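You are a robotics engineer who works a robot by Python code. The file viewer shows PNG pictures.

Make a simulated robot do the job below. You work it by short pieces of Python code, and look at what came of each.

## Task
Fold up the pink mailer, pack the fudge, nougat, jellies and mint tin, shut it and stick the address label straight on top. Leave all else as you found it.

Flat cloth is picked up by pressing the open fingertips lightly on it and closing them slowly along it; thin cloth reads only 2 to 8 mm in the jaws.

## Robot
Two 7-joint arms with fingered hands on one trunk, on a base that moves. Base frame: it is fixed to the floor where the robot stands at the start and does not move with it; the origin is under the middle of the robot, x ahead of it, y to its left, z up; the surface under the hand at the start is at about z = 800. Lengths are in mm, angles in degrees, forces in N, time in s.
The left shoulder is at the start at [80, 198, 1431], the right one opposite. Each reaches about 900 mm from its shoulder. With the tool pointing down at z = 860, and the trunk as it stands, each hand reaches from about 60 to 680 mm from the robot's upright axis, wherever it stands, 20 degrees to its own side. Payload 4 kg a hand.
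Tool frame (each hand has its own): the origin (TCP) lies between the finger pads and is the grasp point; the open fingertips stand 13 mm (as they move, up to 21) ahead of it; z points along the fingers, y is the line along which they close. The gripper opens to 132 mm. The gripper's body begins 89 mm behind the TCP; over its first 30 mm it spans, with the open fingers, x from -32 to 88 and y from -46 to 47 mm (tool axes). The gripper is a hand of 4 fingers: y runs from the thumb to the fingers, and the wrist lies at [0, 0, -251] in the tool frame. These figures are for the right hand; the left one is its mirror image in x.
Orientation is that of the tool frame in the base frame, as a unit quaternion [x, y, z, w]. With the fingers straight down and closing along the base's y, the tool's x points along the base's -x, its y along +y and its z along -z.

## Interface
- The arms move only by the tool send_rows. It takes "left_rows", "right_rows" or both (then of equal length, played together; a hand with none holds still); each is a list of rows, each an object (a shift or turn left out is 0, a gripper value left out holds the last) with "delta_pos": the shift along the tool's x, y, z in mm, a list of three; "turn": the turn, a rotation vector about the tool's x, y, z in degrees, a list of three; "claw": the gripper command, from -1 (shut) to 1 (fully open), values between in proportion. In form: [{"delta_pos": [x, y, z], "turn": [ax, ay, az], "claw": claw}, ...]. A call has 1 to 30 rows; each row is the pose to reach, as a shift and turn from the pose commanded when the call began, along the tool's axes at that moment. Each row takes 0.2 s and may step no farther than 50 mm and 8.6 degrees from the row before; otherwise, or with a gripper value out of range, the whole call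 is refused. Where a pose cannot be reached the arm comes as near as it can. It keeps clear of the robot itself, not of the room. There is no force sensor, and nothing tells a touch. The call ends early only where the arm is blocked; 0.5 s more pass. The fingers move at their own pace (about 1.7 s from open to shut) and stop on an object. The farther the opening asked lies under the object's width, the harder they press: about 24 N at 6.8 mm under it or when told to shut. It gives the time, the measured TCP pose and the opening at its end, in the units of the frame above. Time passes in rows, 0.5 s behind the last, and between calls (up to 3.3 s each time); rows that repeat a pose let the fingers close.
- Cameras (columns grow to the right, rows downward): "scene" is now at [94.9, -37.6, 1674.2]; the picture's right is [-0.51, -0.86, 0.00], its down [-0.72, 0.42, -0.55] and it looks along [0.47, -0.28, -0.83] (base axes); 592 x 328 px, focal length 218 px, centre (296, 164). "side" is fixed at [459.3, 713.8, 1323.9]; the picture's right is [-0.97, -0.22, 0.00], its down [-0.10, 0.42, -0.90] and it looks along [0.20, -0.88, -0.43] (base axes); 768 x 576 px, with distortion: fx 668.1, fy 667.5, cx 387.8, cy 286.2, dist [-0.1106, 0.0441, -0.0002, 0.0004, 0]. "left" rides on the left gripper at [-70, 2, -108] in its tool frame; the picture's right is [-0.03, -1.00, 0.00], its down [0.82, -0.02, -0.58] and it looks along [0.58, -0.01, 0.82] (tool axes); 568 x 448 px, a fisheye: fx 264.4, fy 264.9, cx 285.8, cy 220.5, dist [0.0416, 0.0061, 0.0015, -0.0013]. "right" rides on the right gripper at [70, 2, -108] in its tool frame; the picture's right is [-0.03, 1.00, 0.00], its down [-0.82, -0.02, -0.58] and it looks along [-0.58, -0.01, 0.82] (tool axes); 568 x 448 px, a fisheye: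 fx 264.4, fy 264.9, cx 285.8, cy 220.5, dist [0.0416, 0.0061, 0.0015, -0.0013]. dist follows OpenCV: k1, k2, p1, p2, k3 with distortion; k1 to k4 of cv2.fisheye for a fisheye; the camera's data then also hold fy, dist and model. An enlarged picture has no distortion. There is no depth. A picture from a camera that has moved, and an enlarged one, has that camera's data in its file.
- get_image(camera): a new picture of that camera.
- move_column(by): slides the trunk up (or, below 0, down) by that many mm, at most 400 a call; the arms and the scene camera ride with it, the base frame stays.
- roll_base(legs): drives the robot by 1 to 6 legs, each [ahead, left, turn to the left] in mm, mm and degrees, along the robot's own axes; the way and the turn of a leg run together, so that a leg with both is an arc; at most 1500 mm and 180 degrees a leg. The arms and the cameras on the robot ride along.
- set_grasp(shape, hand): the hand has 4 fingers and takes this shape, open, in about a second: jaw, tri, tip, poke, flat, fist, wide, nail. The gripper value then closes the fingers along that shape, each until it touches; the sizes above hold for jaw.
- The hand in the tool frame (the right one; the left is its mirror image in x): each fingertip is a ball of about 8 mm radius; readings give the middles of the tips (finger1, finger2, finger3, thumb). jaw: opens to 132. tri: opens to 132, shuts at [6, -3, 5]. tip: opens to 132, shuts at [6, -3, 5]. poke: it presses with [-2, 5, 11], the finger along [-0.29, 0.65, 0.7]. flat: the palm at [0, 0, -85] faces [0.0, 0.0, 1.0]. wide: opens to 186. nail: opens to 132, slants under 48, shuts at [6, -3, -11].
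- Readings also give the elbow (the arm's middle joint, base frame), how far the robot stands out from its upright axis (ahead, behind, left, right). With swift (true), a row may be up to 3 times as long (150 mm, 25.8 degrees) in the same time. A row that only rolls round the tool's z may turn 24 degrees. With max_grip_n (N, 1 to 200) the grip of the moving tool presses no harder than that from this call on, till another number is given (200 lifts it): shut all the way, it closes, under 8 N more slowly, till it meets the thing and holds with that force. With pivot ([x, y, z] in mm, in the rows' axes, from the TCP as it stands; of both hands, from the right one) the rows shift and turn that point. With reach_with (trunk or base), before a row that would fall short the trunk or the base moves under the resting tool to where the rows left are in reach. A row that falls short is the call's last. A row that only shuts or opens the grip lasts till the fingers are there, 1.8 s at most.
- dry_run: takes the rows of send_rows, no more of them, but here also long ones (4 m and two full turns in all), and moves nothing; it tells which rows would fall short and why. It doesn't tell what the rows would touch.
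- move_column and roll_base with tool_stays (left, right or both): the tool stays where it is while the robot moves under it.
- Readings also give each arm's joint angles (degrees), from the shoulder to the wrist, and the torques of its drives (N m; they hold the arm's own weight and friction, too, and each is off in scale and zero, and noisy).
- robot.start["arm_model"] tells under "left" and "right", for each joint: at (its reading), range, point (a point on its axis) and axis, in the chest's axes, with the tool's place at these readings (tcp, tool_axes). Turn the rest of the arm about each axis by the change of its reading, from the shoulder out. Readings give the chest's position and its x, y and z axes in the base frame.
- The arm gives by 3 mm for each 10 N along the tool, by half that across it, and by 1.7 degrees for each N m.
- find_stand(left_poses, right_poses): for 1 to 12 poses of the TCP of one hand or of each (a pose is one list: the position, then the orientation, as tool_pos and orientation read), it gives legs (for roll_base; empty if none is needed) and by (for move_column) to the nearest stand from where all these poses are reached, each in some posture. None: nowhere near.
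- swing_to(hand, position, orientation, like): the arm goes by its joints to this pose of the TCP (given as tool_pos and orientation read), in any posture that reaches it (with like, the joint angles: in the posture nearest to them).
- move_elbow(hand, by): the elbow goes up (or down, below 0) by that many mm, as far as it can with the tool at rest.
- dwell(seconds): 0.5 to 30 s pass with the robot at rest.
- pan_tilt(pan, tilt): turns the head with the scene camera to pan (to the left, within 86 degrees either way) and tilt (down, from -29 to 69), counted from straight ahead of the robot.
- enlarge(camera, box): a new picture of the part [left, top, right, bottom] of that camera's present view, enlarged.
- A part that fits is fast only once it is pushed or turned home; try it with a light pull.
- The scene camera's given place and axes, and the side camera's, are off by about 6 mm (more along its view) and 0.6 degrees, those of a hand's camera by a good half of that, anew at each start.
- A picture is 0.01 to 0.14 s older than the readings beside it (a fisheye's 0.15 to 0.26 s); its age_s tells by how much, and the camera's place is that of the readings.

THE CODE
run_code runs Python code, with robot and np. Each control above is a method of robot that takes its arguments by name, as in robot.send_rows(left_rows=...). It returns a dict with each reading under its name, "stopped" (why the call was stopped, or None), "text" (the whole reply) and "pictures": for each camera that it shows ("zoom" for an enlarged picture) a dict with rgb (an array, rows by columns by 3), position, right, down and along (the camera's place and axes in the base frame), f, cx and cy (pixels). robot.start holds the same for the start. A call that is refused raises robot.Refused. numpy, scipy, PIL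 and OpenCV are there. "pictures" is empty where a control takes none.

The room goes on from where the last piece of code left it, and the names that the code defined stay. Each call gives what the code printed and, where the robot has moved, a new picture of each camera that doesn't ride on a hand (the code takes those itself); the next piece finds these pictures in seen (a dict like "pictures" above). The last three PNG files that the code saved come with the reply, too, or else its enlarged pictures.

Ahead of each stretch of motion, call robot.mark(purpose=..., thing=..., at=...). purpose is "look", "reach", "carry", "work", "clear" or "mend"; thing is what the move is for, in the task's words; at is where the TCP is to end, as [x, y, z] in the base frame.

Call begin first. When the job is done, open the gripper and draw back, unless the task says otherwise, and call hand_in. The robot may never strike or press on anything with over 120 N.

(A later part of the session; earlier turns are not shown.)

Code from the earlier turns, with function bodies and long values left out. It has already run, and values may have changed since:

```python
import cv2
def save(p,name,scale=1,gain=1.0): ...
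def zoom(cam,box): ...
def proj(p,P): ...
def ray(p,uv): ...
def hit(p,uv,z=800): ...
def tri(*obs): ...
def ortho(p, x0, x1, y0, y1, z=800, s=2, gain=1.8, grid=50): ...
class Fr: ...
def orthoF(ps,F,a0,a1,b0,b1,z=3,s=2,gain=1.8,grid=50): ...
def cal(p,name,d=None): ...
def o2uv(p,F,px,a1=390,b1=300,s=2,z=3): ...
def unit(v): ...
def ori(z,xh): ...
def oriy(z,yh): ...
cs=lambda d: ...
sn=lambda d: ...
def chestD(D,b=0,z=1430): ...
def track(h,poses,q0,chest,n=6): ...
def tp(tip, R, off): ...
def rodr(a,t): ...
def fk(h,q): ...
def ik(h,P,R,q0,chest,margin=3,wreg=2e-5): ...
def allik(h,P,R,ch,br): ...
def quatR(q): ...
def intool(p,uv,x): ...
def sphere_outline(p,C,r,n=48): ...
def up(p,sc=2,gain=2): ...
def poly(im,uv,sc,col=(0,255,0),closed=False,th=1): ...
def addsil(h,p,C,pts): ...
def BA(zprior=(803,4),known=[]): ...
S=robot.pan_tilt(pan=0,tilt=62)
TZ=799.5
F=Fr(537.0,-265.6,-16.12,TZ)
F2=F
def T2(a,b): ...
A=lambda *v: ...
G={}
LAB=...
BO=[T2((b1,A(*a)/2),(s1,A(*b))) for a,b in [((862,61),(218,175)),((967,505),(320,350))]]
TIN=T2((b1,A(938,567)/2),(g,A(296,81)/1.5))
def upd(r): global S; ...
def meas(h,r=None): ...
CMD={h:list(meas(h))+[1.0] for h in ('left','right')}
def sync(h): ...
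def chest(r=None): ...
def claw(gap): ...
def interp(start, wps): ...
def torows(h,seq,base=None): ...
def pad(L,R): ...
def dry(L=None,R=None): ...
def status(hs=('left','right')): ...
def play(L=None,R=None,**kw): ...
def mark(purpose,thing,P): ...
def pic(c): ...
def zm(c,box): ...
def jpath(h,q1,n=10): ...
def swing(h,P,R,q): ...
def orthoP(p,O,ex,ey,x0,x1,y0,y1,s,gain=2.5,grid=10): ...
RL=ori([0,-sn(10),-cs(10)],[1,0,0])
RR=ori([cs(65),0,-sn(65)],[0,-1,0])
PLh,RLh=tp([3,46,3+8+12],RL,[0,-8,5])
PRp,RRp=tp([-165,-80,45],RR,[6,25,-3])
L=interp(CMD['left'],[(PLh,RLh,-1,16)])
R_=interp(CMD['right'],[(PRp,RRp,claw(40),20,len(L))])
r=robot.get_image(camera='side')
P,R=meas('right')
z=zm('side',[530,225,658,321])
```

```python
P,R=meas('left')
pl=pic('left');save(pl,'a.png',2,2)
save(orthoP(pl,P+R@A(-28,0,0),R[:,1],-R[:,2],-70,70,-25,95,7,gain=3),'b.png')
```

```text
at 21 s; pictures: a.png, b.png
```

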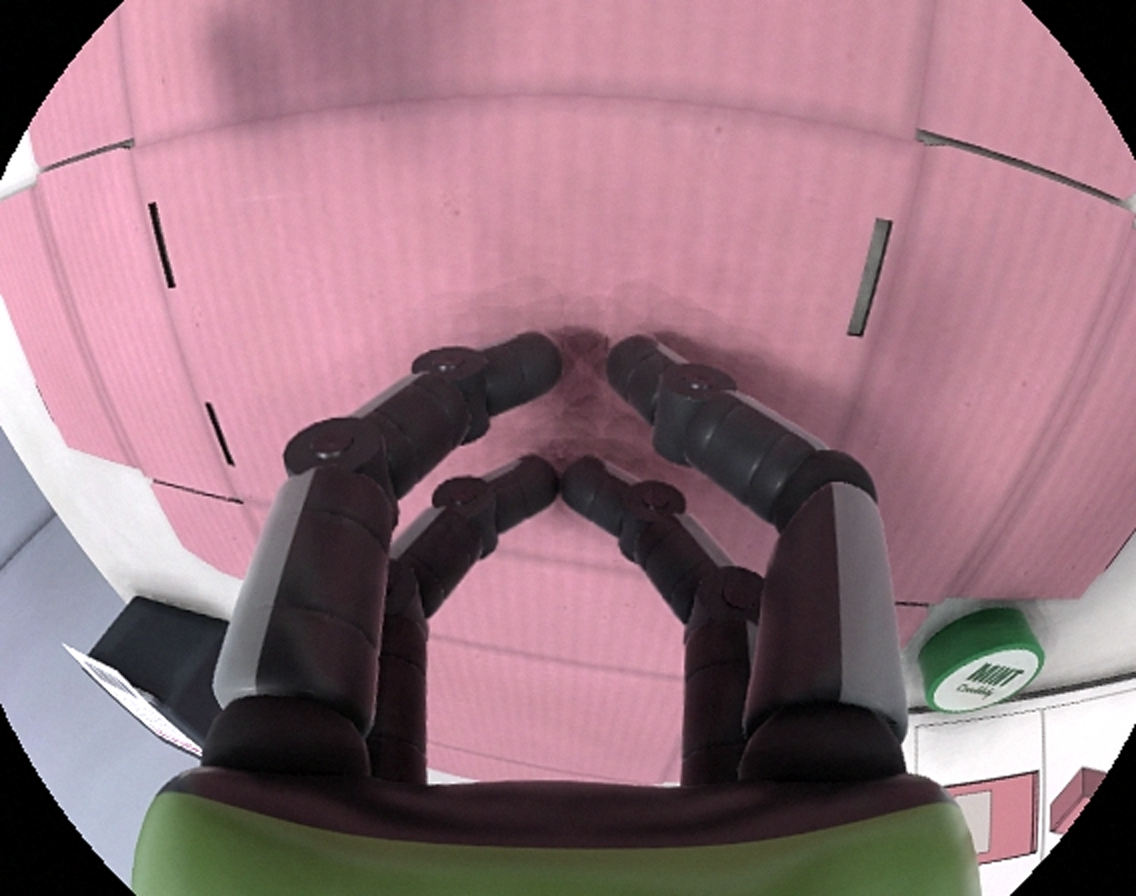

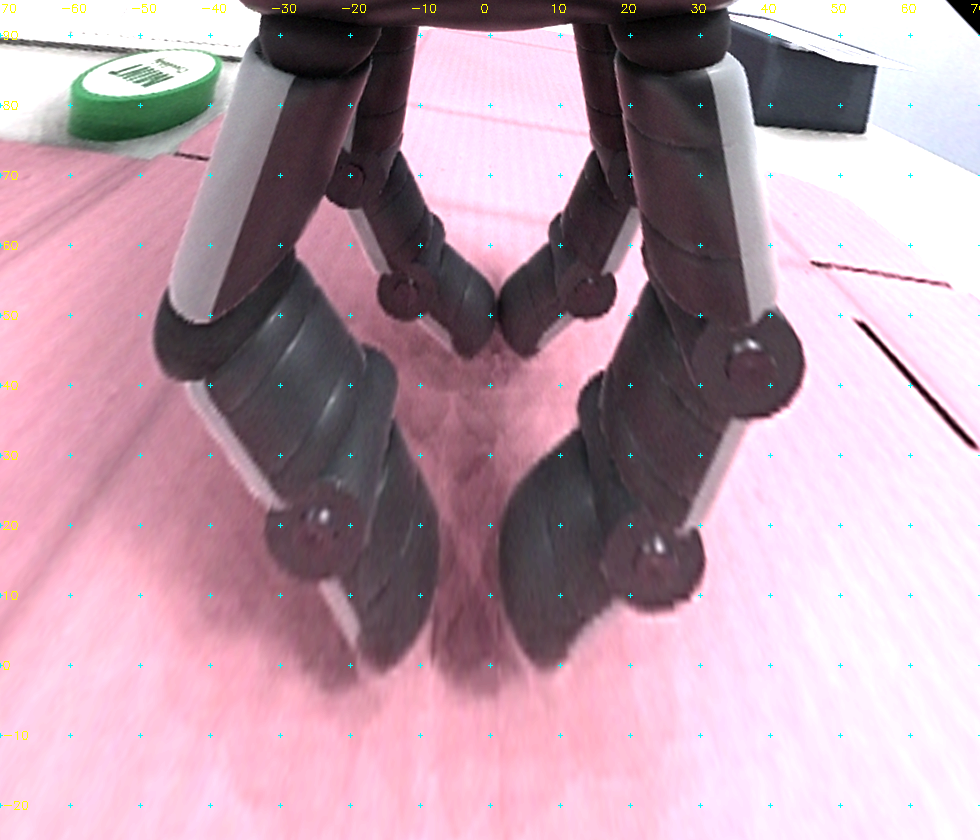

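```python
TH=3.0
PAN={} # name: (parent, hinge point(a,b), outward dir(a,b), polygon)
PAN['base']=(None,None,None,[(-76.5,-118),(76.5,-118),(76.5,118),(-76.5,118)])
PAN['front']=('base',(-76.5,0),(-1,0),[(-76.5,-115),(-147,-115),(-147,115),(-76.5,115)])
PAN['back']=('base',(76.5,0),(1,0),[(76.5,-115),(147.5,-115),(147.5,115),(76.5,115)])
PAN['lid']=('back',(147.5,0),(1,0),[(147.5,-106.5),(297.5,-106.5),(297.5,106.5),(147.5,106.5)])
PAN['tuck']=('lid',(297.5,0),(1,0),[(297.5,-102),(343,-102),(356,-97),(362,-83),(362,83),(356,97),(343,102),(297.5,102)])
for n,s in (('L',1),('R',-1)):
    PAN['ef'+n]=('front',(0,115*s),(0,s),[(-79.5,115*s),(-79.5,183*s),(-83,186.7*s),(-129,186.7*s),(-142,162*s),(-145,115*s)])
    PAN['eb'+n]=('back',(0,115*s),(0,s),[(80,115*s),(80,183*s),(83,186.7*s),(129.5,186.7*s),(142.5,162*s),(145.5,115*s)])
    PAN['out'+n]=('base',(0,118*s),(0,s),[(-77.5,118*s),(-77.5,189.5*s),(77.5,189.5*s),(77.5,118*s)])
    PAN['rim'+n]=('out'+n,(0,189.5*s),(0,s),[(-74,189.5*s),(-74,196*s),(74,196*s),(74,189.5*s)])
    PAN['in'+n]=('rim'+n,(0,196*s),(0,s),[(-74,196*s),(-71,264.5*s),(-55,264.5*s),(-52,267.5*s),(-28,267.5*s),(-25,264.5*s),(25,264.5*s),(28,267.5*s),(52,267.5*s),(55,264.5*s),(71,264.5*s),(74,196*s)])
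    PAN['fl'+n]=('lid',(0,106*s),(0,s),[(150,106*s),(153,121*s),(162,134*s),(180,149*s),(213,168.5*s),(269,168.5*s),(289,106*s)])
ANG={k:0. for k in PAN if k!='base'}
def pT(k,ang):
    par,hp,d,_=PAN[k]
    if par is None: return np.eye(3),np.zeros(3)
    R0,t0=pT(par,ang);ax=np.cross([d[0],d[1],0],[0,0,1.]);Rh=rodr(ax,np.radians(ang[k]));p=A(hp[0],hp[1],TH)
    return R0@Rh,t0+R0@(p-Rh@p)
def pP(k,ab,ang=None,off=0):
    R,t=pT(k,ang or ANG);ab=np.atleast_2d(np.array(ab,float));return np.c_[ab,np.full(len(ab),TH-off)]@R.T+t
def overlay(p,ang=None,sc=1.5,gain=1.8,hands=(),Fx=None,only=None):
    im=up(p,sc,gain);Fx=Fx or F
    for k in (only or PAN):
        V=pP(k,PAN[k][3],ang);V=np.vstack([V,V[:1]]);V=np.vstack([np.linspace(V[i],V[i+1],8) for i in range(len(V)-1)])
        W=Fx.w(V)
        if ((W-p['position'])@p['along']).min()>5: poly(im,proj(p,W),sc,(0,255,0))
    return im
def finger(y,z,s):
    tip=A(y,z);dip=tip+23*A(sn(s),-cs(s));m=A(30,-91);d=dip-m;L=min(np.linalg.norm(d),84.4)
    al=np.arctan2(d[0],d[1])+np.arccos((51**2+L*L-33.5**2)/(2*51*L));return [m,m+51*A(np.sin(al),np.cos(al)),dip,tip]
def handS(h,gap,shape='jaw'):
    J=finger(gap/2+8,-11,65) if (shape=='nail' and gap<=48) else finger(gap/2+8,5,40-50*gap/132)
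    out=[];nm=[]
    for x in (-18,18):
        for sy in (1,-1):
            for i in range(3):
                for t in np.linspace(0,1,(6,4,4)[i],endpoint=(i==2)):
                    q=J[i]+(J[i+1]-J[i])*t;out.append([x,sy*q[0],q[1],8 if (i==2 and t>.9) else (8.3 if i==2 else 9.5)]);nm.append(('+' if sy>0 else '-')+('tip' if (i==2 and t>.9) else 'pmd'[i]))
    for z in (-104,-125,-146):
        for x in (-20,0,20):
            for y in (-32,-11,11,32): out.append([x,y,z,15]);nm.append('body')
    for z in (-180,-215,-251): out.append([0,0,z,45]);nm.append('wrist')
    m=1 if h=='right' else -1
    out+= [[74*m,2,-120,21],[50*m,2,-125,10],[-42*m,0,-135,18]];nm+=['cam','cam','body']
    return np.array(out,float),nm
def handW(h,P,R,gap,shape='jaw'):
    Sx,nm=handS(h,gap,shape);return F.l(P+Sx[:,:3]@R.T),Sx[:,3],nm
def pdist(k,X,ang=None):
    R,t=pT(k,ang or ANG);Y=(X-t)@R;V=np.array(PAN[k][3],float);W=np.roll(V,-1,0);E=W-V
    D=Y[:,None,:2]-V;tt=np.clip((D*E).sum(-1)/(E*E).sum(-1),0,1);de=np.linalg.norm(D-tt[...,None]*E,axis=-1).min(1)
    c=((V[:,1]>Y[:,1:2])!=(W[:,1]>Y[:,1:2]))&(Y[:,0:1]<V[:,0]+(Y[:,1:2]-V[:,1])*E[:,0]/np.where(E[:,1]==0,1e-9,E[:,1]))
    de=np.where(c.sum(1)%2==1,0,de);dz=np.maximum(np.abs(Y[:,2]-TH/2)-TH/2,0);return np.hypot(de,dz)
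def obox(c,ang,half,z0,z1): return (np.array(c[:2],float),ang,np.array(half,float),z0,z1)
def fromcorners(C):
    C=np.array(C);c=C.mean(0);e1=(C[3]-C[0]+C[2]-C[1])[:2]/2;e2=(C[1]-C[0]+C[2]-C[3])[:2]/2
    return obox(c,np.degrees(np.arctan2(e1[1],e1[0])),[np.linalg.norm(e1)/2,np.linalg.norm(e2)/2],TZ,c[2])
OB={k:fromcorners(v) for k,v in G.items()}
OB['tin']=obox(TIN,0,[27,27],TZ,TIN[2]);OB['disp']=obox([723,-569.5],-7.4,[56,60],TZ,874.5)
OB['label']=obox(np.mean(LAB,0),-7.6,[57,38],873.5,875)
print(OB)
def odist(k,Xw):
    c,an,hf,z0,z1=OB[k];d=Xw[:,:2]-c;u=np.abs(d@A(cs(an),sn(an)))-hf[0];v=np.abs(d@A(-sn(an),cs(an)))-hf[1];w=np.maximum(z0-Xw[:,2],Xw[:,2]-z1)
    return np.linalg.norm(np.maximum(np.c_[u,v,w],0),axis=1)
def bdist(Xw):
    o=BO[1];up_=BO[0]-BO[1];L=np.linalg.norm(up_);up_=up_/L;lf=unit(np.cross([0,0,1.],up_));n=np.cross(lf,up_);d=Xw-o
    return np.linalg.norm(np.c_[np.maximum(np.maximum(-d@up_,d@up_-L),0),np.maximum(np.maximum(-d@lf,d@lf-425),0),d@n],axis=1)
SHAPE={'left':'jaw','right':'nail'}
def clear(h,pose,ang=None,other=None,lim=8,skip=(),shape=None):
    P,R,c=pose[:3];X,r,nm=handW(h,P,R,(c+1)*66,shape or SHAPE[h]);out={}
    def put(k,d):
        i=np.argmin(d)
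        if d[i]<lim and k not in skip: out[k]=(round(float(d[i]),1),nm[i])
    for k in PAN: put(k,pdist(k,X,ang)-r)
    Xw=F.w(X)
    for k in OB: put(k,odist(k,Xw)-r)
    put('board',bdist(Xw)-r);put('table',X[:,2]-r)
    if other is not None:
        o='left' if h=='right' else 'right';X2,r2,n2=handW(o,other[0],other[1],(other[2]+1)*66,SHAPE[o])
        D=np.linalg.norm(X[:,None]-X2,axis=-1)-r[:,None]-r2;i,j=np.unravel_index(D.argmin(),D.shape)
        if D[i,j]<max(lim,25): out['hand']=(round(float(D[i,j]),1),nm[i],n2[j])
    return out
RLh=ori([0,-sn(28),-cs(28)],[1,0,0])
HL=tp([14,14,3+9.5],RLh,[0,-8,5])+(-1,)
print(clear('left',HL))
def fwR(e): return ori([cs(e),0,-sn(e)],[0,-1,0])
NT=A(0,28,-11)
print(clear('right',tp([-157,-42,9],fwR(82),NT)+(claw(40),),other=HL))
for th,e,r in ((20,82,77),(45,75,76),(70,65,70),(90,58,62),(110,55,60),(125,55,60)):
    an=dict(ANG,front=th);o=10 if th>60 else 0
    tipc=A(-76.5-r*cs(th)-o*sn(th),-42,3+r*sn(th)-o*cs(th)+(6 if th<60 else 0))
    print(th,tipc.round(0),clear('right',tp(tipc,fwR(e),NT)+(claw(40),),an,other=HL),clear('left',HL,an,skip=('base',)))
save(overlay(zm('side',[260,190,620,440])),'a.png')
```

```text
{'nougat': (array([549.36213706, 116.64149694]), np.float64(83.54427239235616), array([59.54956023, 16.89593444]), 799.5, np.float64(818.9724694257131)), 'jellies': (array([602.89318437, 233.0350695 ]), np.float64(87.70462156434145), array([41.70017012, 24.35993626]), 799.5, np.float64(825.3763281691621)), 'fudge': (array([463.66051913, 224.85059904]), np.float64(76.10173454531748), array([49.49853218, 26.77697094]), 799.5, np.float64(823.7474170205086)), 'tin': (array([703.7082144 , -78.89149546]), 0, array([27., 27.]), 799.5, np.float64(820.5255291882127)), 'disp': (array([ 723. , -569.5]), -7.4, array([56., 60.]),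 799.5, 874.5), 'label': (array([ 694.37899756, -565.34256235]), -7.6, array([57., 38.]), 873.5, 875)}
{'base': (1.5, '-tip'), 'table': (4.5, '-tip')}
{'front': (3.7, '+tip'), 'table': (1.0, '+tip')}
20 [-149.  -42.   35.] {'front': (2.2, '+tip')} {'table': (4.5, '-tip')}
45 [-130.  -42.   63.] {'front': (2.6, '+tip')} {'table': (4.5, '-tip')}
70 [-110.  -42.   65.] {'front': (-1.0, '+tip')} {'table': (4.5, '-tip')}
90 [-86. -42.  65.] {'front': (-1.0, '+tip'), 'hand': (24.6, '-d', '+p')} {'table': (4.5, '-tip')}
110 [-65. -42.  63.] {'front': (-1.0, '+tip'), 'hand': (12.2, '-tip', '+m')} {'table': (4.5, '-tip')}
125 [-50. -42.  58.] {'front': (-1.0, '+tip'), 'hand': (4.5, '-tip', '+m')} {'table': (4.5, '-tip')}
at 21 s; pictures: a.png
```

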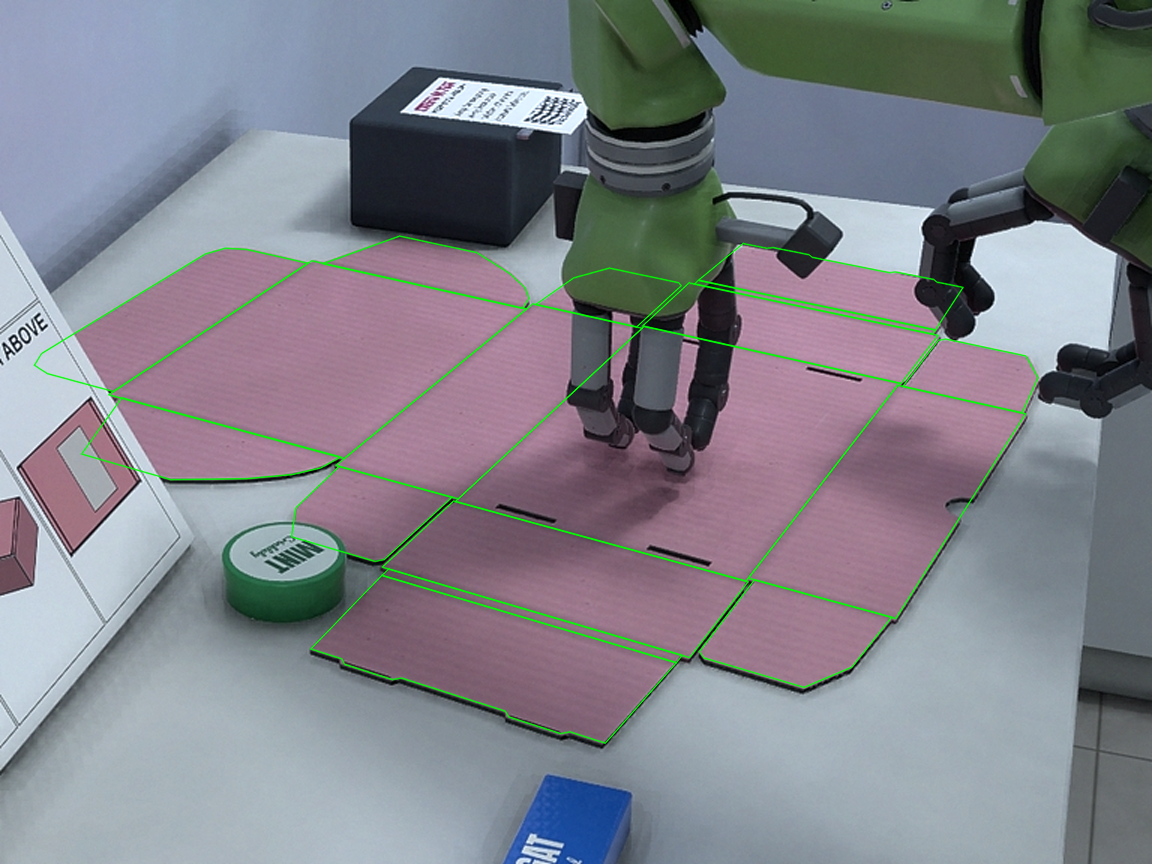

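```python
HL=tp([18,18,3+9.5-4],RLh,[0,-8,5])+(-1,)
HL0=tp([18,19,3+9.5+4],RLh,[0,-8,5])+(-1,)
W0=tp([-161,-44,14],fwR(82),NT)+(claw(40),)
W1=tp([-160,-44,8],fwR(82),NT)+(claw(40),)
mark('reach','pink mailer front wall',W1[0])
L=interp(CMD['left'],[HL0+(10,4),HL+(3,)]);R_=interp(CMD['right'],[W0+(12,4),W1+(2,)])
play(L,R_);status()
save(zm('side',[520,270,648,366]),'a.png',1.5,2.2)
save(zm('right',[250,140,430,300]),'b.png',1.8,2)
```

```text
NOTE ["left joints allow a turn about the tool's z of: [110.0, -240.0]", "right joints allow a turn about the tool's z of: [290.0, -50.0]"]
left tcp [19.6 11.6 18.2] err [ 1.6 -1.7  1.5] rot err [-0.1  0.2 -0.2] gap 0.0 q [-9.0, -0.5, 36.6, 42.2, 55.3, -90.0, -60.9]
    tips [[1.1, 5.2, 16.2], [38.0, 4.5, 15.8], [37.9, 15.0, 11.2], [0.8, 15.5, 11.8]] 
    tool [[-18.5, 4.7, 4.9], [18.4, 5.1, 5.4], [18.3, -6.3, 4.5], [-18.8, -6.4, 3.9]] tq [-0.04, 9.67, 13.46, 4.18, 0.2, -0.02, 0.0]
right tcp [-130.7  -43.2    2. ] err [-0.   0.8  1. ] rot err [-0.2 -0.  -0.1] gap 40.3 q [-34.0, -36.5, 52.6, 64.9, 21.3, -88.6, -119.0]
    tips [[-159.1, -60.7, 8.7], [-160.5, -24.7, 8.9], [-104.3, -25.6, 16.9], [-104.0, -61.3, 16.0]] 
    tool [[17.6, 27.1, -10.5], [-18.4, 28.5, -11.1], [-17.6, -28.2, -11.1], [18.1, -28.5, -10.1]] tq [0.39, 3.99, 7.42, 4.37, 0.03, 0.0, 0.03]
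clock 22.8 chest [81.9, -135.0, 1419.4]
at 23 s; pictures: scene, side, a.png, b.png
```

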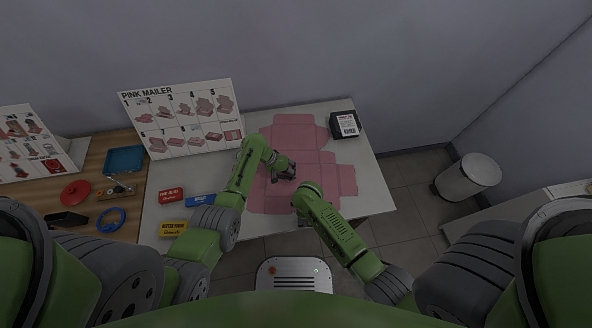

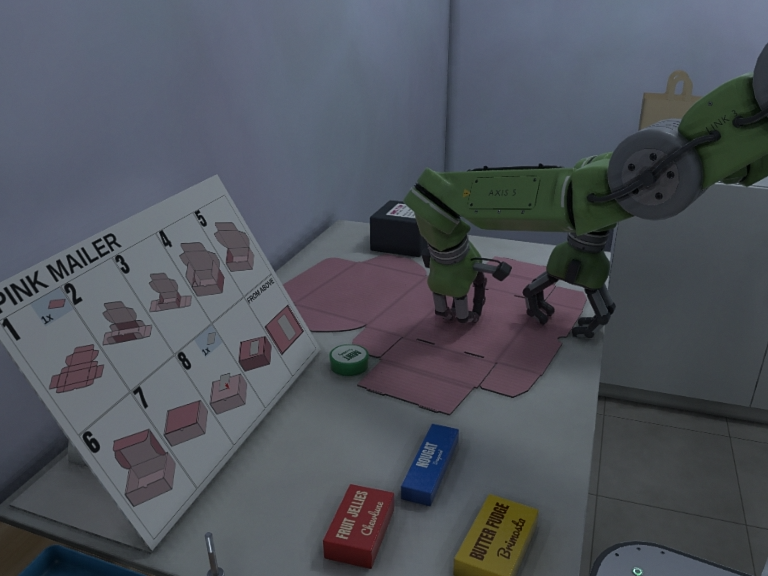

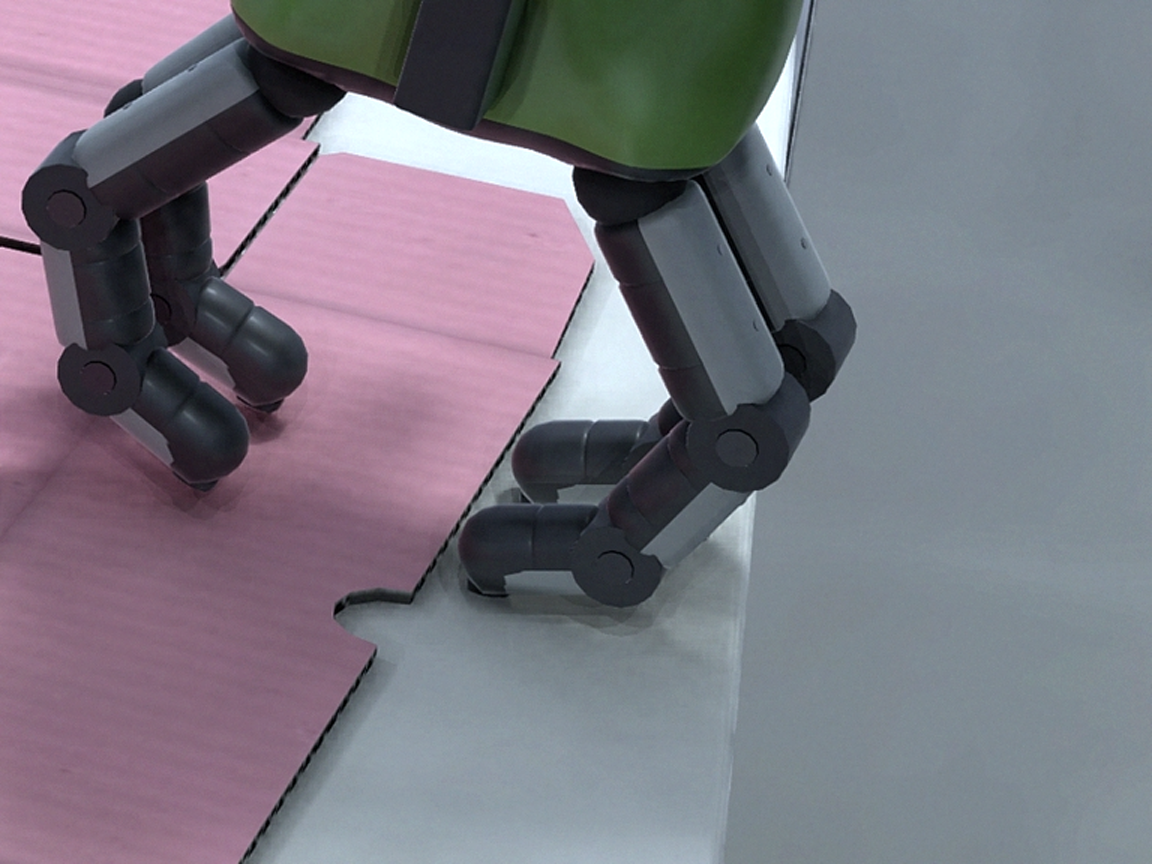

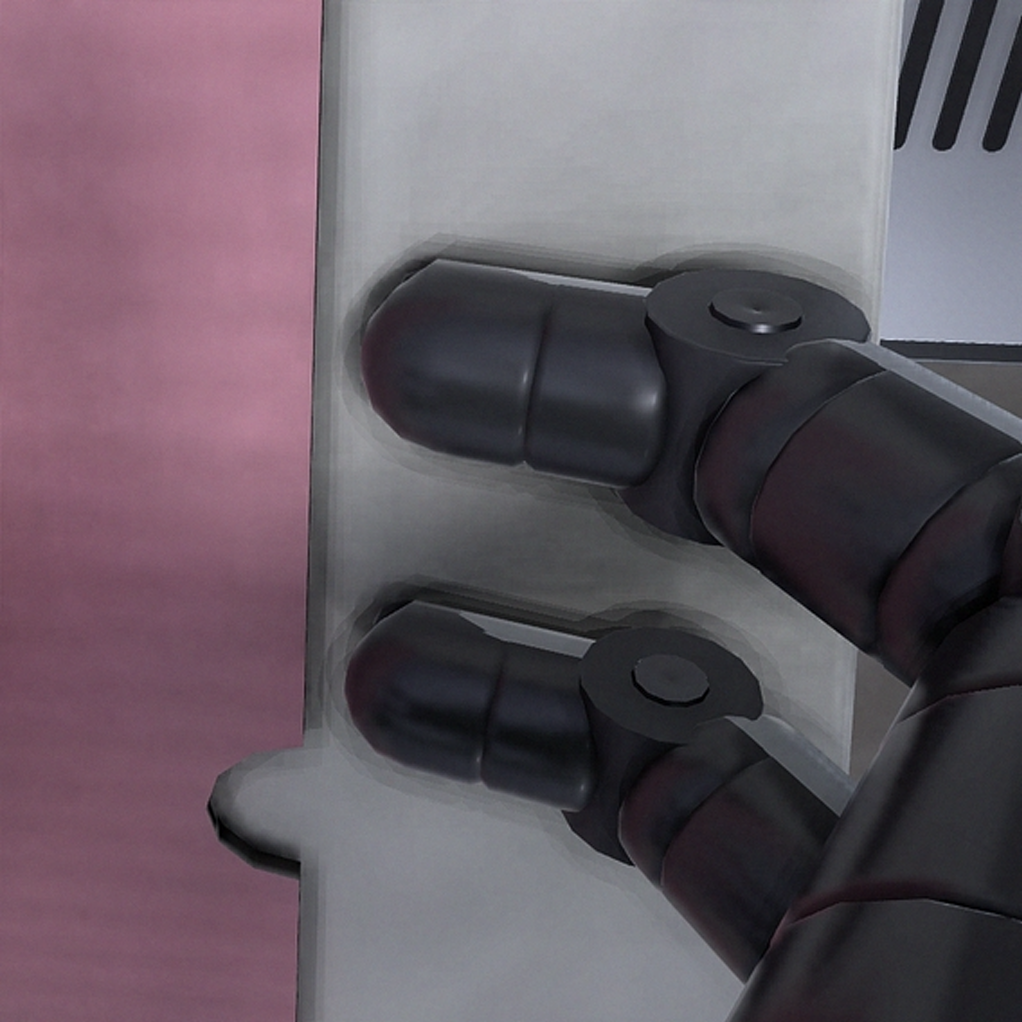

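```python
HL=tp([18,18,3+9.5-7],RLh,[0,-8,5])+(-1,)
W2=tp([-148.5,-44,7],fwR(82),NT)+(claw(40),)
mark('work','pink mailer front wall',W2[0])
L=interp(CMD['left'],[HL+(3,)]);R_=interp(CMD['right'],[W2+(3,)])
play(L,R_);status()
save(zm('side',[530,295,610,355]),'a.png',1.5,2.2)
save(zm('right',[250,140,430,300]),'b.png',1.8,2)
```

```text
NOTE ["left joints allow a turn about the tool's z of: [110.0, -240.0]", "right joints allow a turn about the tool's z of: [290.0, -50.0]"]
left tcp [20.3 12.  18.7] err [ 2.3 -1.3  5. ] rot err [-0.1  0.1 -0.1] gap 0.0 q [-8.9, 0.0, 36.2, 41.8, 55.2, -89.7, -61.2]
    tips [[1.7, 5.6, 16.6], [38.6, 4.9, 16.3], [38.6, 15.4, 11.7], [1.6, 14.5, 12.1]] 
    tool [[-18.5, 4.7, 4.9], [18.4, 5.1, 5.4], [18.3, -6.3, 4.5], [-18.7, -5.3, 4.7]] tq [-0.66, 7.6, 11.78, 3.87, 0.1, -0.17, 0.02]
right tcp [-120.4  -43.6    1.7] err [-1.2  0.4  1.7] rot err [-0.   0.1 -0.1] gap 40.7 q [-32.9, -34.5, 52.3, 63.4, 21.8, -89.0, -120.1]
    tips [[-150.4, -61.5, 8.1], [-150.5, -25.8, 7.7], [-94.0, -26.1, 16.5], [-93.6, -61.8, 15.6]] 
    tool [[17.9, 28.8, -10.4], [-17.8, 29.0, -10.1], [-17.6, -28.2, -11.1], [18.1, -28.5, -10.1]] tq [0.54, 6.25, 7.46, 4.24, -0.64, 0.58, 0.06]
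clock 24.1 chest [81.1, -133.6, 1420.9]
at 24 s; pictures: scene, side, a.png, b.png
```

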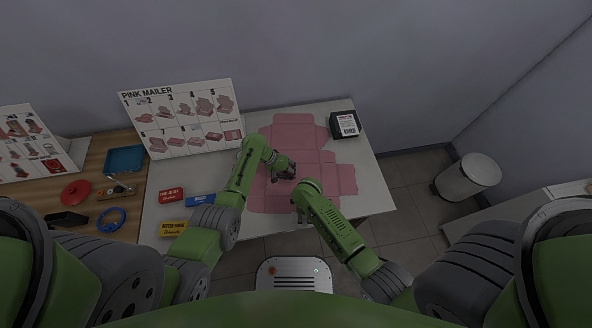

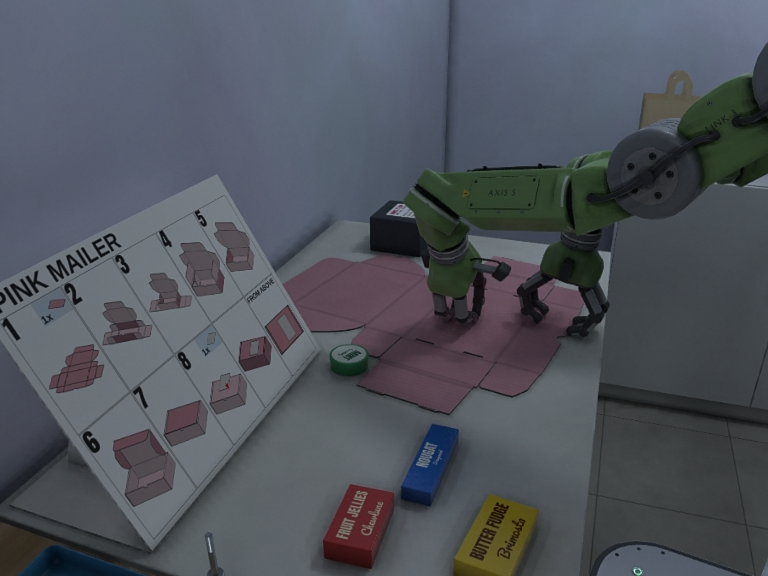

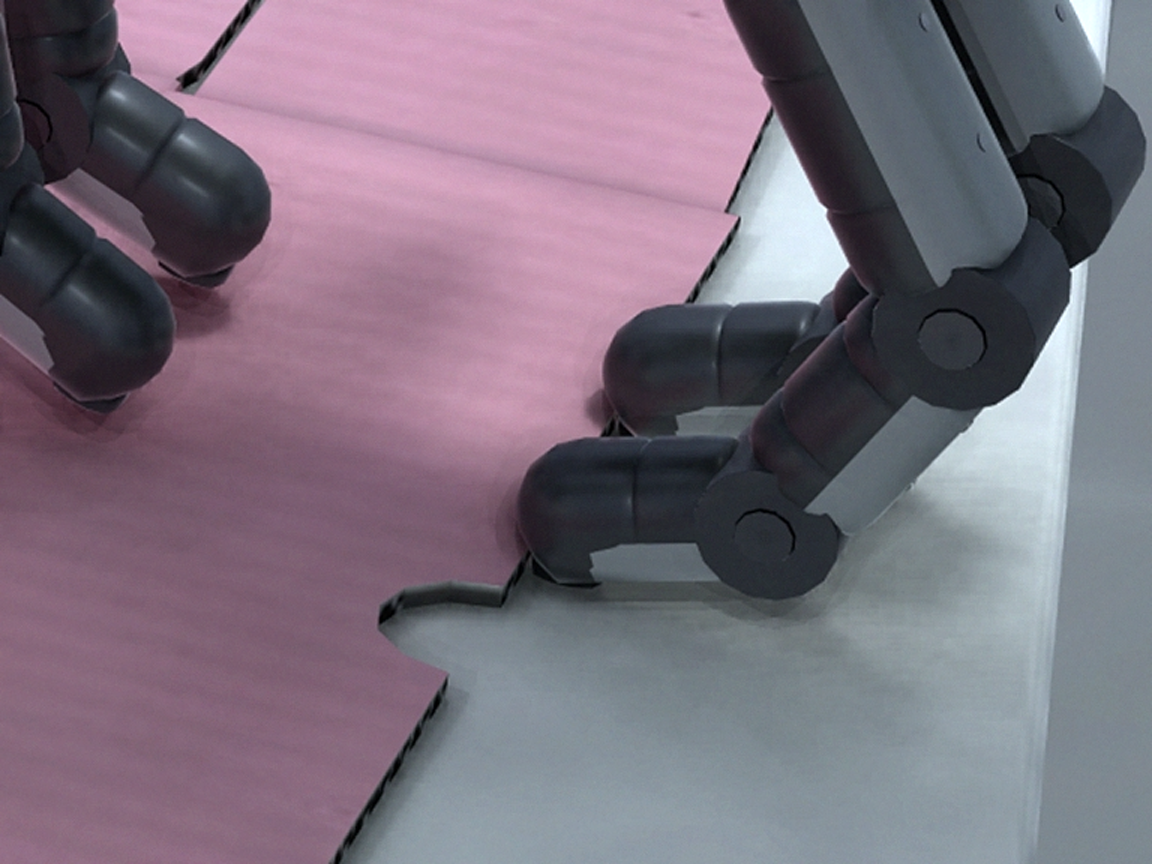

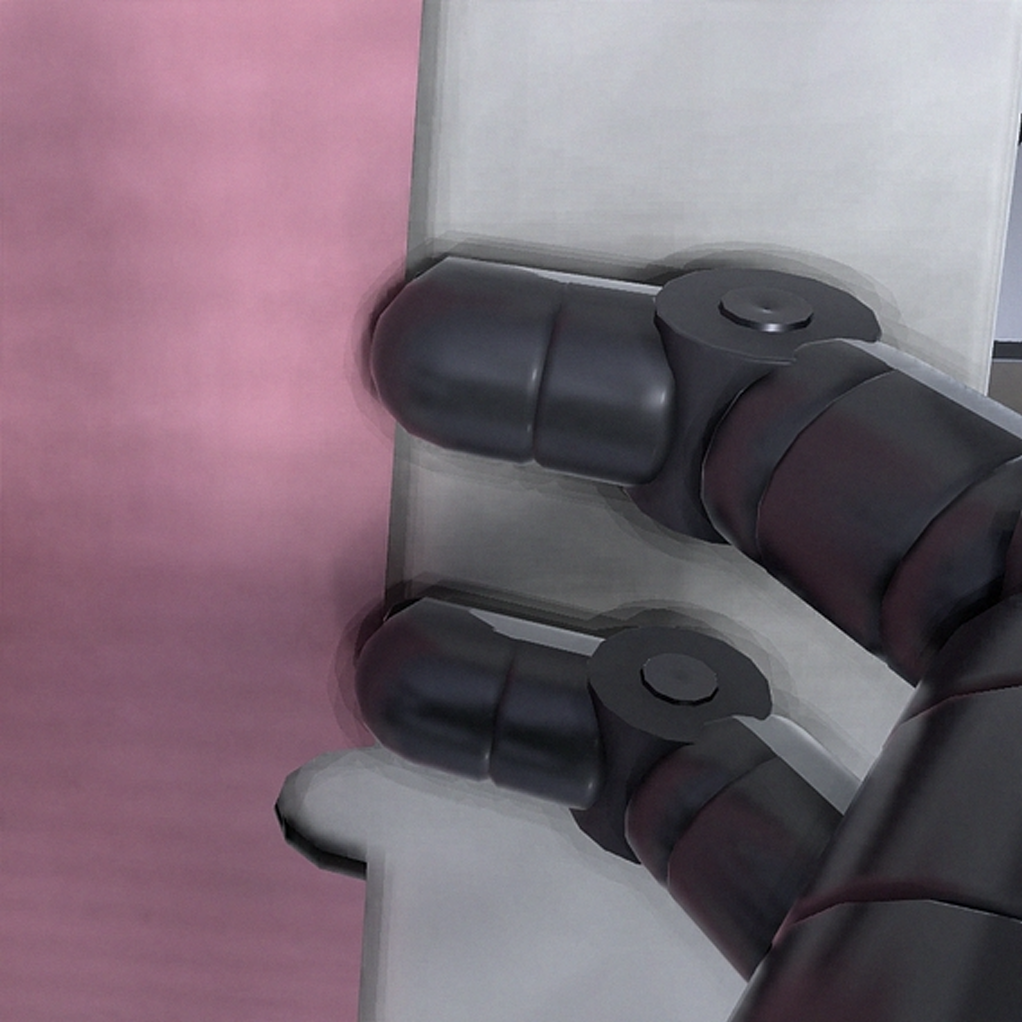

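```python
def arcF(th,r,e,b=-44,a0=-75.5):
    R=fwR(e);nail=A(0,28-4.2,-11+9.7)
    return tp([a0-r*cs(th),b,3+r*sn(th)],R,nail)+(claw(40),)
seq=[arcF(th,r,82) for th,r in ((-1,66.8),(3,66.5),(8,66.3),(14,66),(20,65.5))]
mark('work','pink mailer front wall',seq[-1][0])
play(None,seq);status()
save(zm('side',[500,260,628,356]),'a.png',1.5,2.2)
save(pic('right'),'b.png',2,1.8)
```

```text
NOTE ["right joints allow a turn about the tool's z of: [290.0, -50.0]"]
left tcp [19.5 12.  18.1] err [ 1.5 -1.3  4.4] rot err [-0.1  0.1 -0. ] gap 0.0 q [-8.9, -0.1, 36.3, 41.9, 55.2, -89.8, -61.1]
    tips [[1.0, 5.5, 16.0], [37.9, 4.9, 15.7], [37.8, 15.4, 11.1], [0.8, 14.5, 11.5]] 
    tool [[-18.5, 4.7, 4.9], [18.4, 5.1, 5.4], [18.3, -6.3, 4.5], [-18.7, -5.3, 4.7]] tq [-0.6, 7.47, 11.32, 3.6, 0.02, -0.25, -0.02]
right tcp [-114.6  -44.    25.4] err [-1.3 -0.  -2. ] rot err [ 0.1  0.1 -0.3] gap 39.7 q [-32.4, -36.5, 55.7, 65.7, 23.5, -93.4, -119.0]
    tips [[-144.8, -61.7, 32.5], [-143.9, -25.8, 32.9], [-88.1, -26.6, 40.3], [-87.9, -62.3, 39.3]] 
    tool [[17.8, 28.8, -11.2], [-18.1, 28.1, -11.5], [-17.6, -28.2, -11.1], [18.1, -28.5, -10.1]] tq [0.53, 5.69, 7.53, 4.27, -0.08, 0.08, -0.03]
clock 25.5 chest [82.3, -133.7, 1421.2]
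at 26 s; pictures: scene, side, a.png, b.png
```

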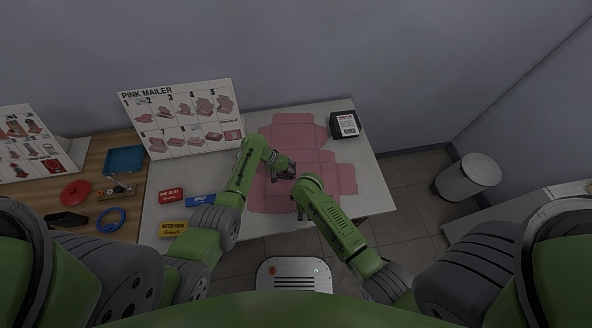

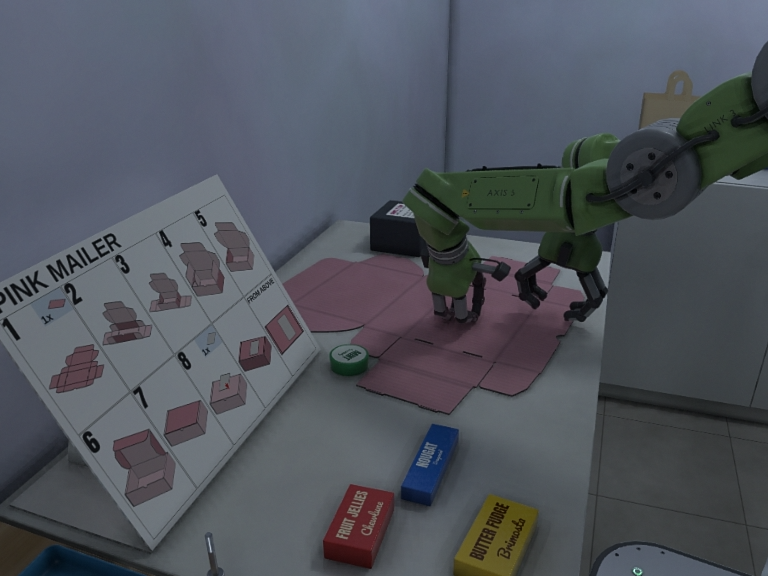

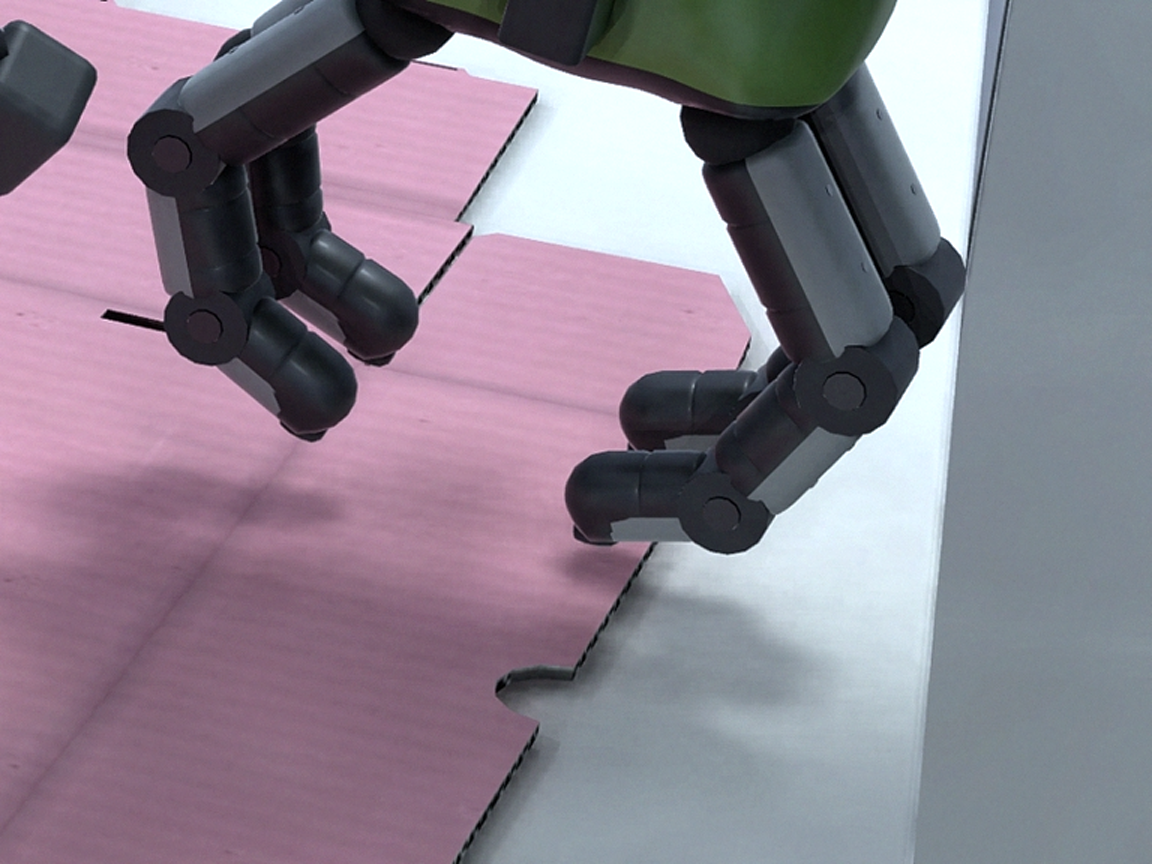

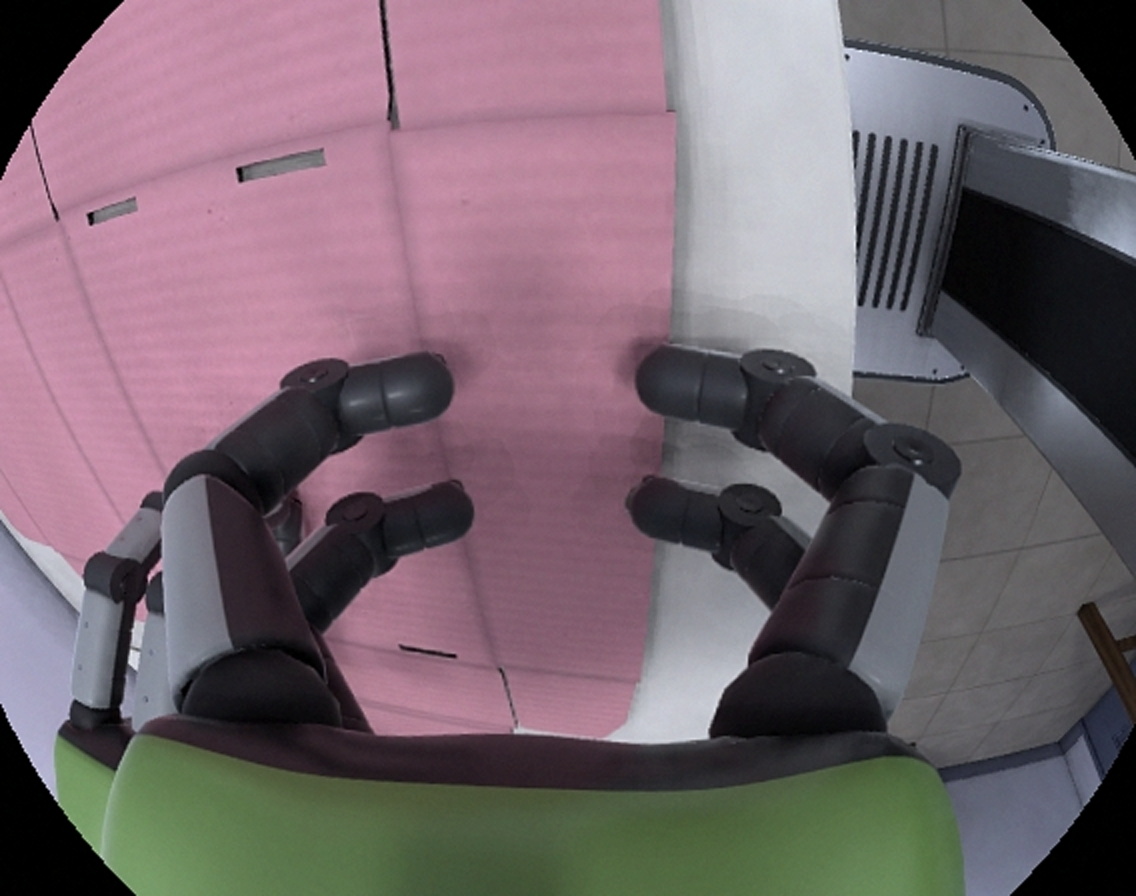

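```python
z=zm('side',[470,300,598,405]);save(overlay(z,sc=1.5,gain=2),'a.png')
save(orthoF([pic('side'),zm('side',[440,260,600,410])],F,-200,20,-280,220,s=2.4),'b.png')
```

```text
at 26 s; pictures: a.png, b.png
```

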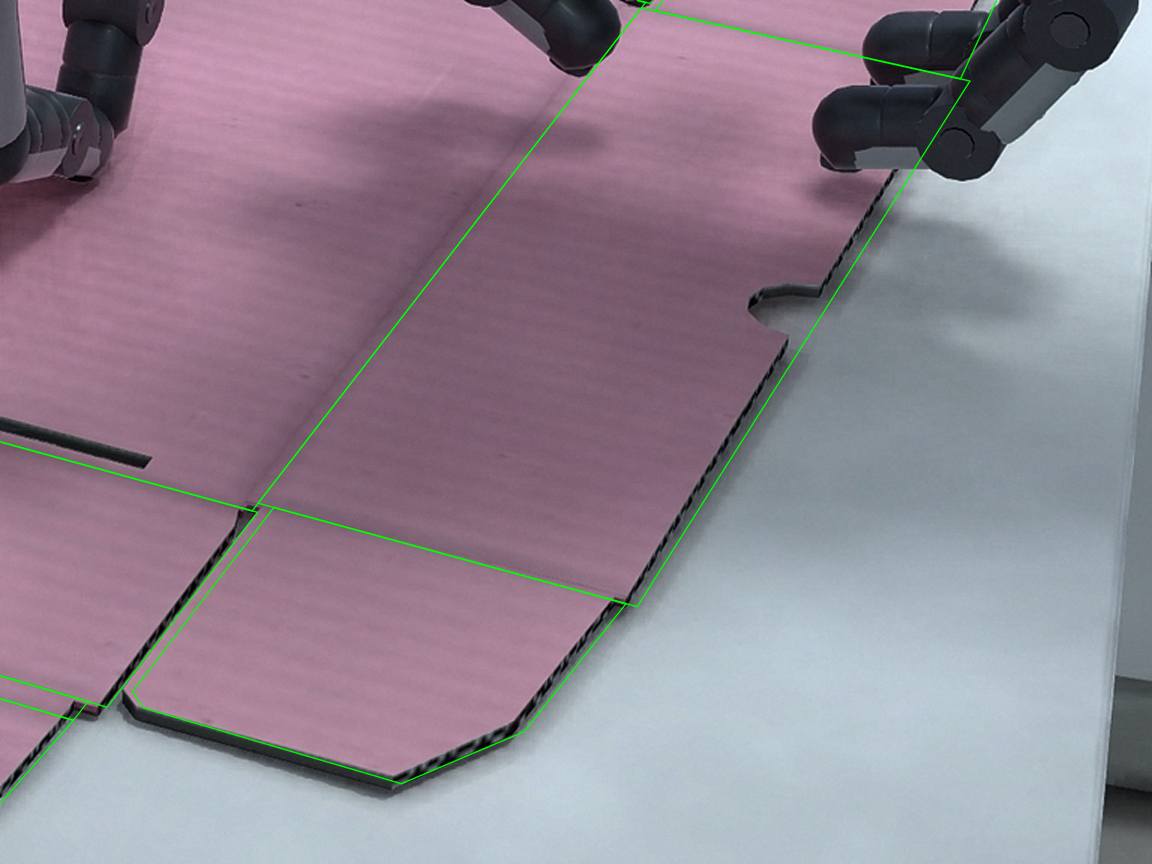

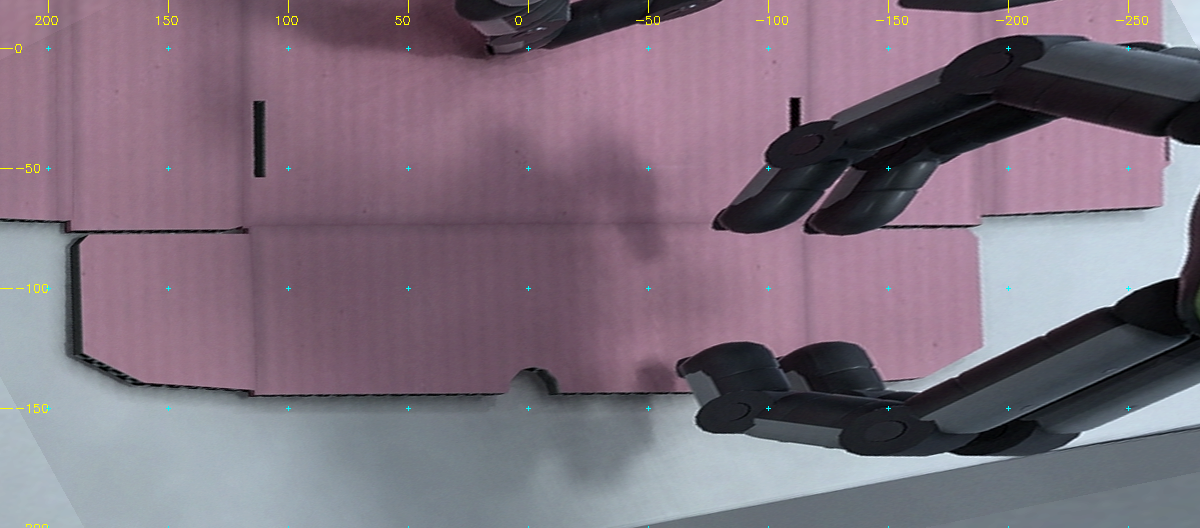

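```python
F=Fr(*F2.w([3.2,-0.3,0])[:2],-15.4,TZ)
RV=ori([0,0,-1],[1,0,0])
HA=tp([22,20,34],ori([0,-sn(20),-cs(20)],[1,0,0]),[0,0,5])+(-.7,)
HB=tp([32,30,30],RV,[0,0,5])+(1,)
HC=tp([32,30,13],RV,[0,0,5])+(1,)
HL=tp([32,30,11-8],RV,[0,0,5])+(1,)
Wa=tp([-163,-44,24],fwR(76),NT)+(claw(40),)
W1=tp([-159,-44,7],fwR(75),NT)+(claw(40),)
print(clear('right',W1,other=HL),clear('left',HL))
for th,e,r in ((70,62,70),(90,55,62),(110,50,60),(125,48,60)):
    an=dict(ANG,front=th);o=10
    tipc=A(-76.5-r*cs(th)-o*sn(th),-44,3+r*sn(th)-o*cs(th))
    print(th,tipc.round(0),clear('right',tp(tipc,fwR(e),NT)+(claw(25),),an,other=HL))
mark('mend','pink mailer base',HL[0])
L=interp(CMD['left'],[HA+(12,),HB+(10,4)]);L=L[:2]+[(p,r,1) for p,r,c in L[2:]]
L+=interp(L[-1],[HC+(4,5),HL+(3.5,)])
R_=interp(CMD['right'],[Wa+(4,8),W1+(3,6)])
play(L,R_);status()
save(zm('side',[400,240,640,380]),'a.png',1.5,2.2)
```

```text
{'front': (4.6, '+tip'), 'table': (-1.0, '+tip')} {'base': (-8.0, '+tip'), 'outL': (6.0, '-tip'), 'table': (-5.0, '+tip')}
70 [-110.  -44.   65.] {'front': (-7.5, '+tip'), 'hand': (24.4, '-m', 'cam')}
90 [-86. -44.  65.] {'front': (-7.1, '+tip'), 'hand': (23.8, '-m', 'cam')}
110 [-65. -44.  63.] {'front': (-4.8, '+tip'), 'hand': (15.6, '-d', 'body')}
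125 [-50. -44.  58.] {'front': (-2.7, '+tip'), 'hand': (6.3, '-d', 'body')}
NOTE ["left joints allow a turn about the tool's z of: [130.0, -210.0]", "right joints allow a turn about the tool's z of: [290.0, -50.0]"]
left tcp [31.5 30.  14.5] err [-0.5  0.   6.5] rot err [-0.2 -0.1 -0.2] gap 131.7 q [-21.0, 8.7, 35.2, 35.3, 28.5, -94.4, -39.9]
    tips [[12.7, -43.8, 9.6], [49.4, -44.2, 9.7], [50.0, 105.1, 9.6], [14.7, 105.3, 9.4]] 
    tool [[-18.5, 73.9, 5.1], [18.2, 74.1, 5.1], [18.2, -75.2, 4.7], [-17.1, -75.2, 4.8]] tq [0.3, 8.12, 10.26, 3.24, 0.07, 0.52, 0.03]
right tcp [-129.   -43.2    4.1] err [0.1 0.8 0.5] rot err [ 0.4  0.2 -0. ] gap 39.8 q [-36.3, -39.5, 50.9, 69.1, 14.2, -81.0, -119.0]
    tips [[-158.3, -61.3, 7.2], [-159.1, -25.2, 8.2], [-104.6, -25.8, 22.2], [-104.1, -61.5, 21.0]] 
    tool [[18.1, 27.4, -10.6], [-18.1, 28.1, -11.5], [-17.6, -28.2, -11.1], [18.1, -28.5, -10.1]] tq [0.2, 2.34, 6.34, 3.88, 0.0, 0.09, 0.08]
clock 29.0 chest [78.8, -134.1, 1420.4]
at 29 s; pictures: scene, side, a.png
```

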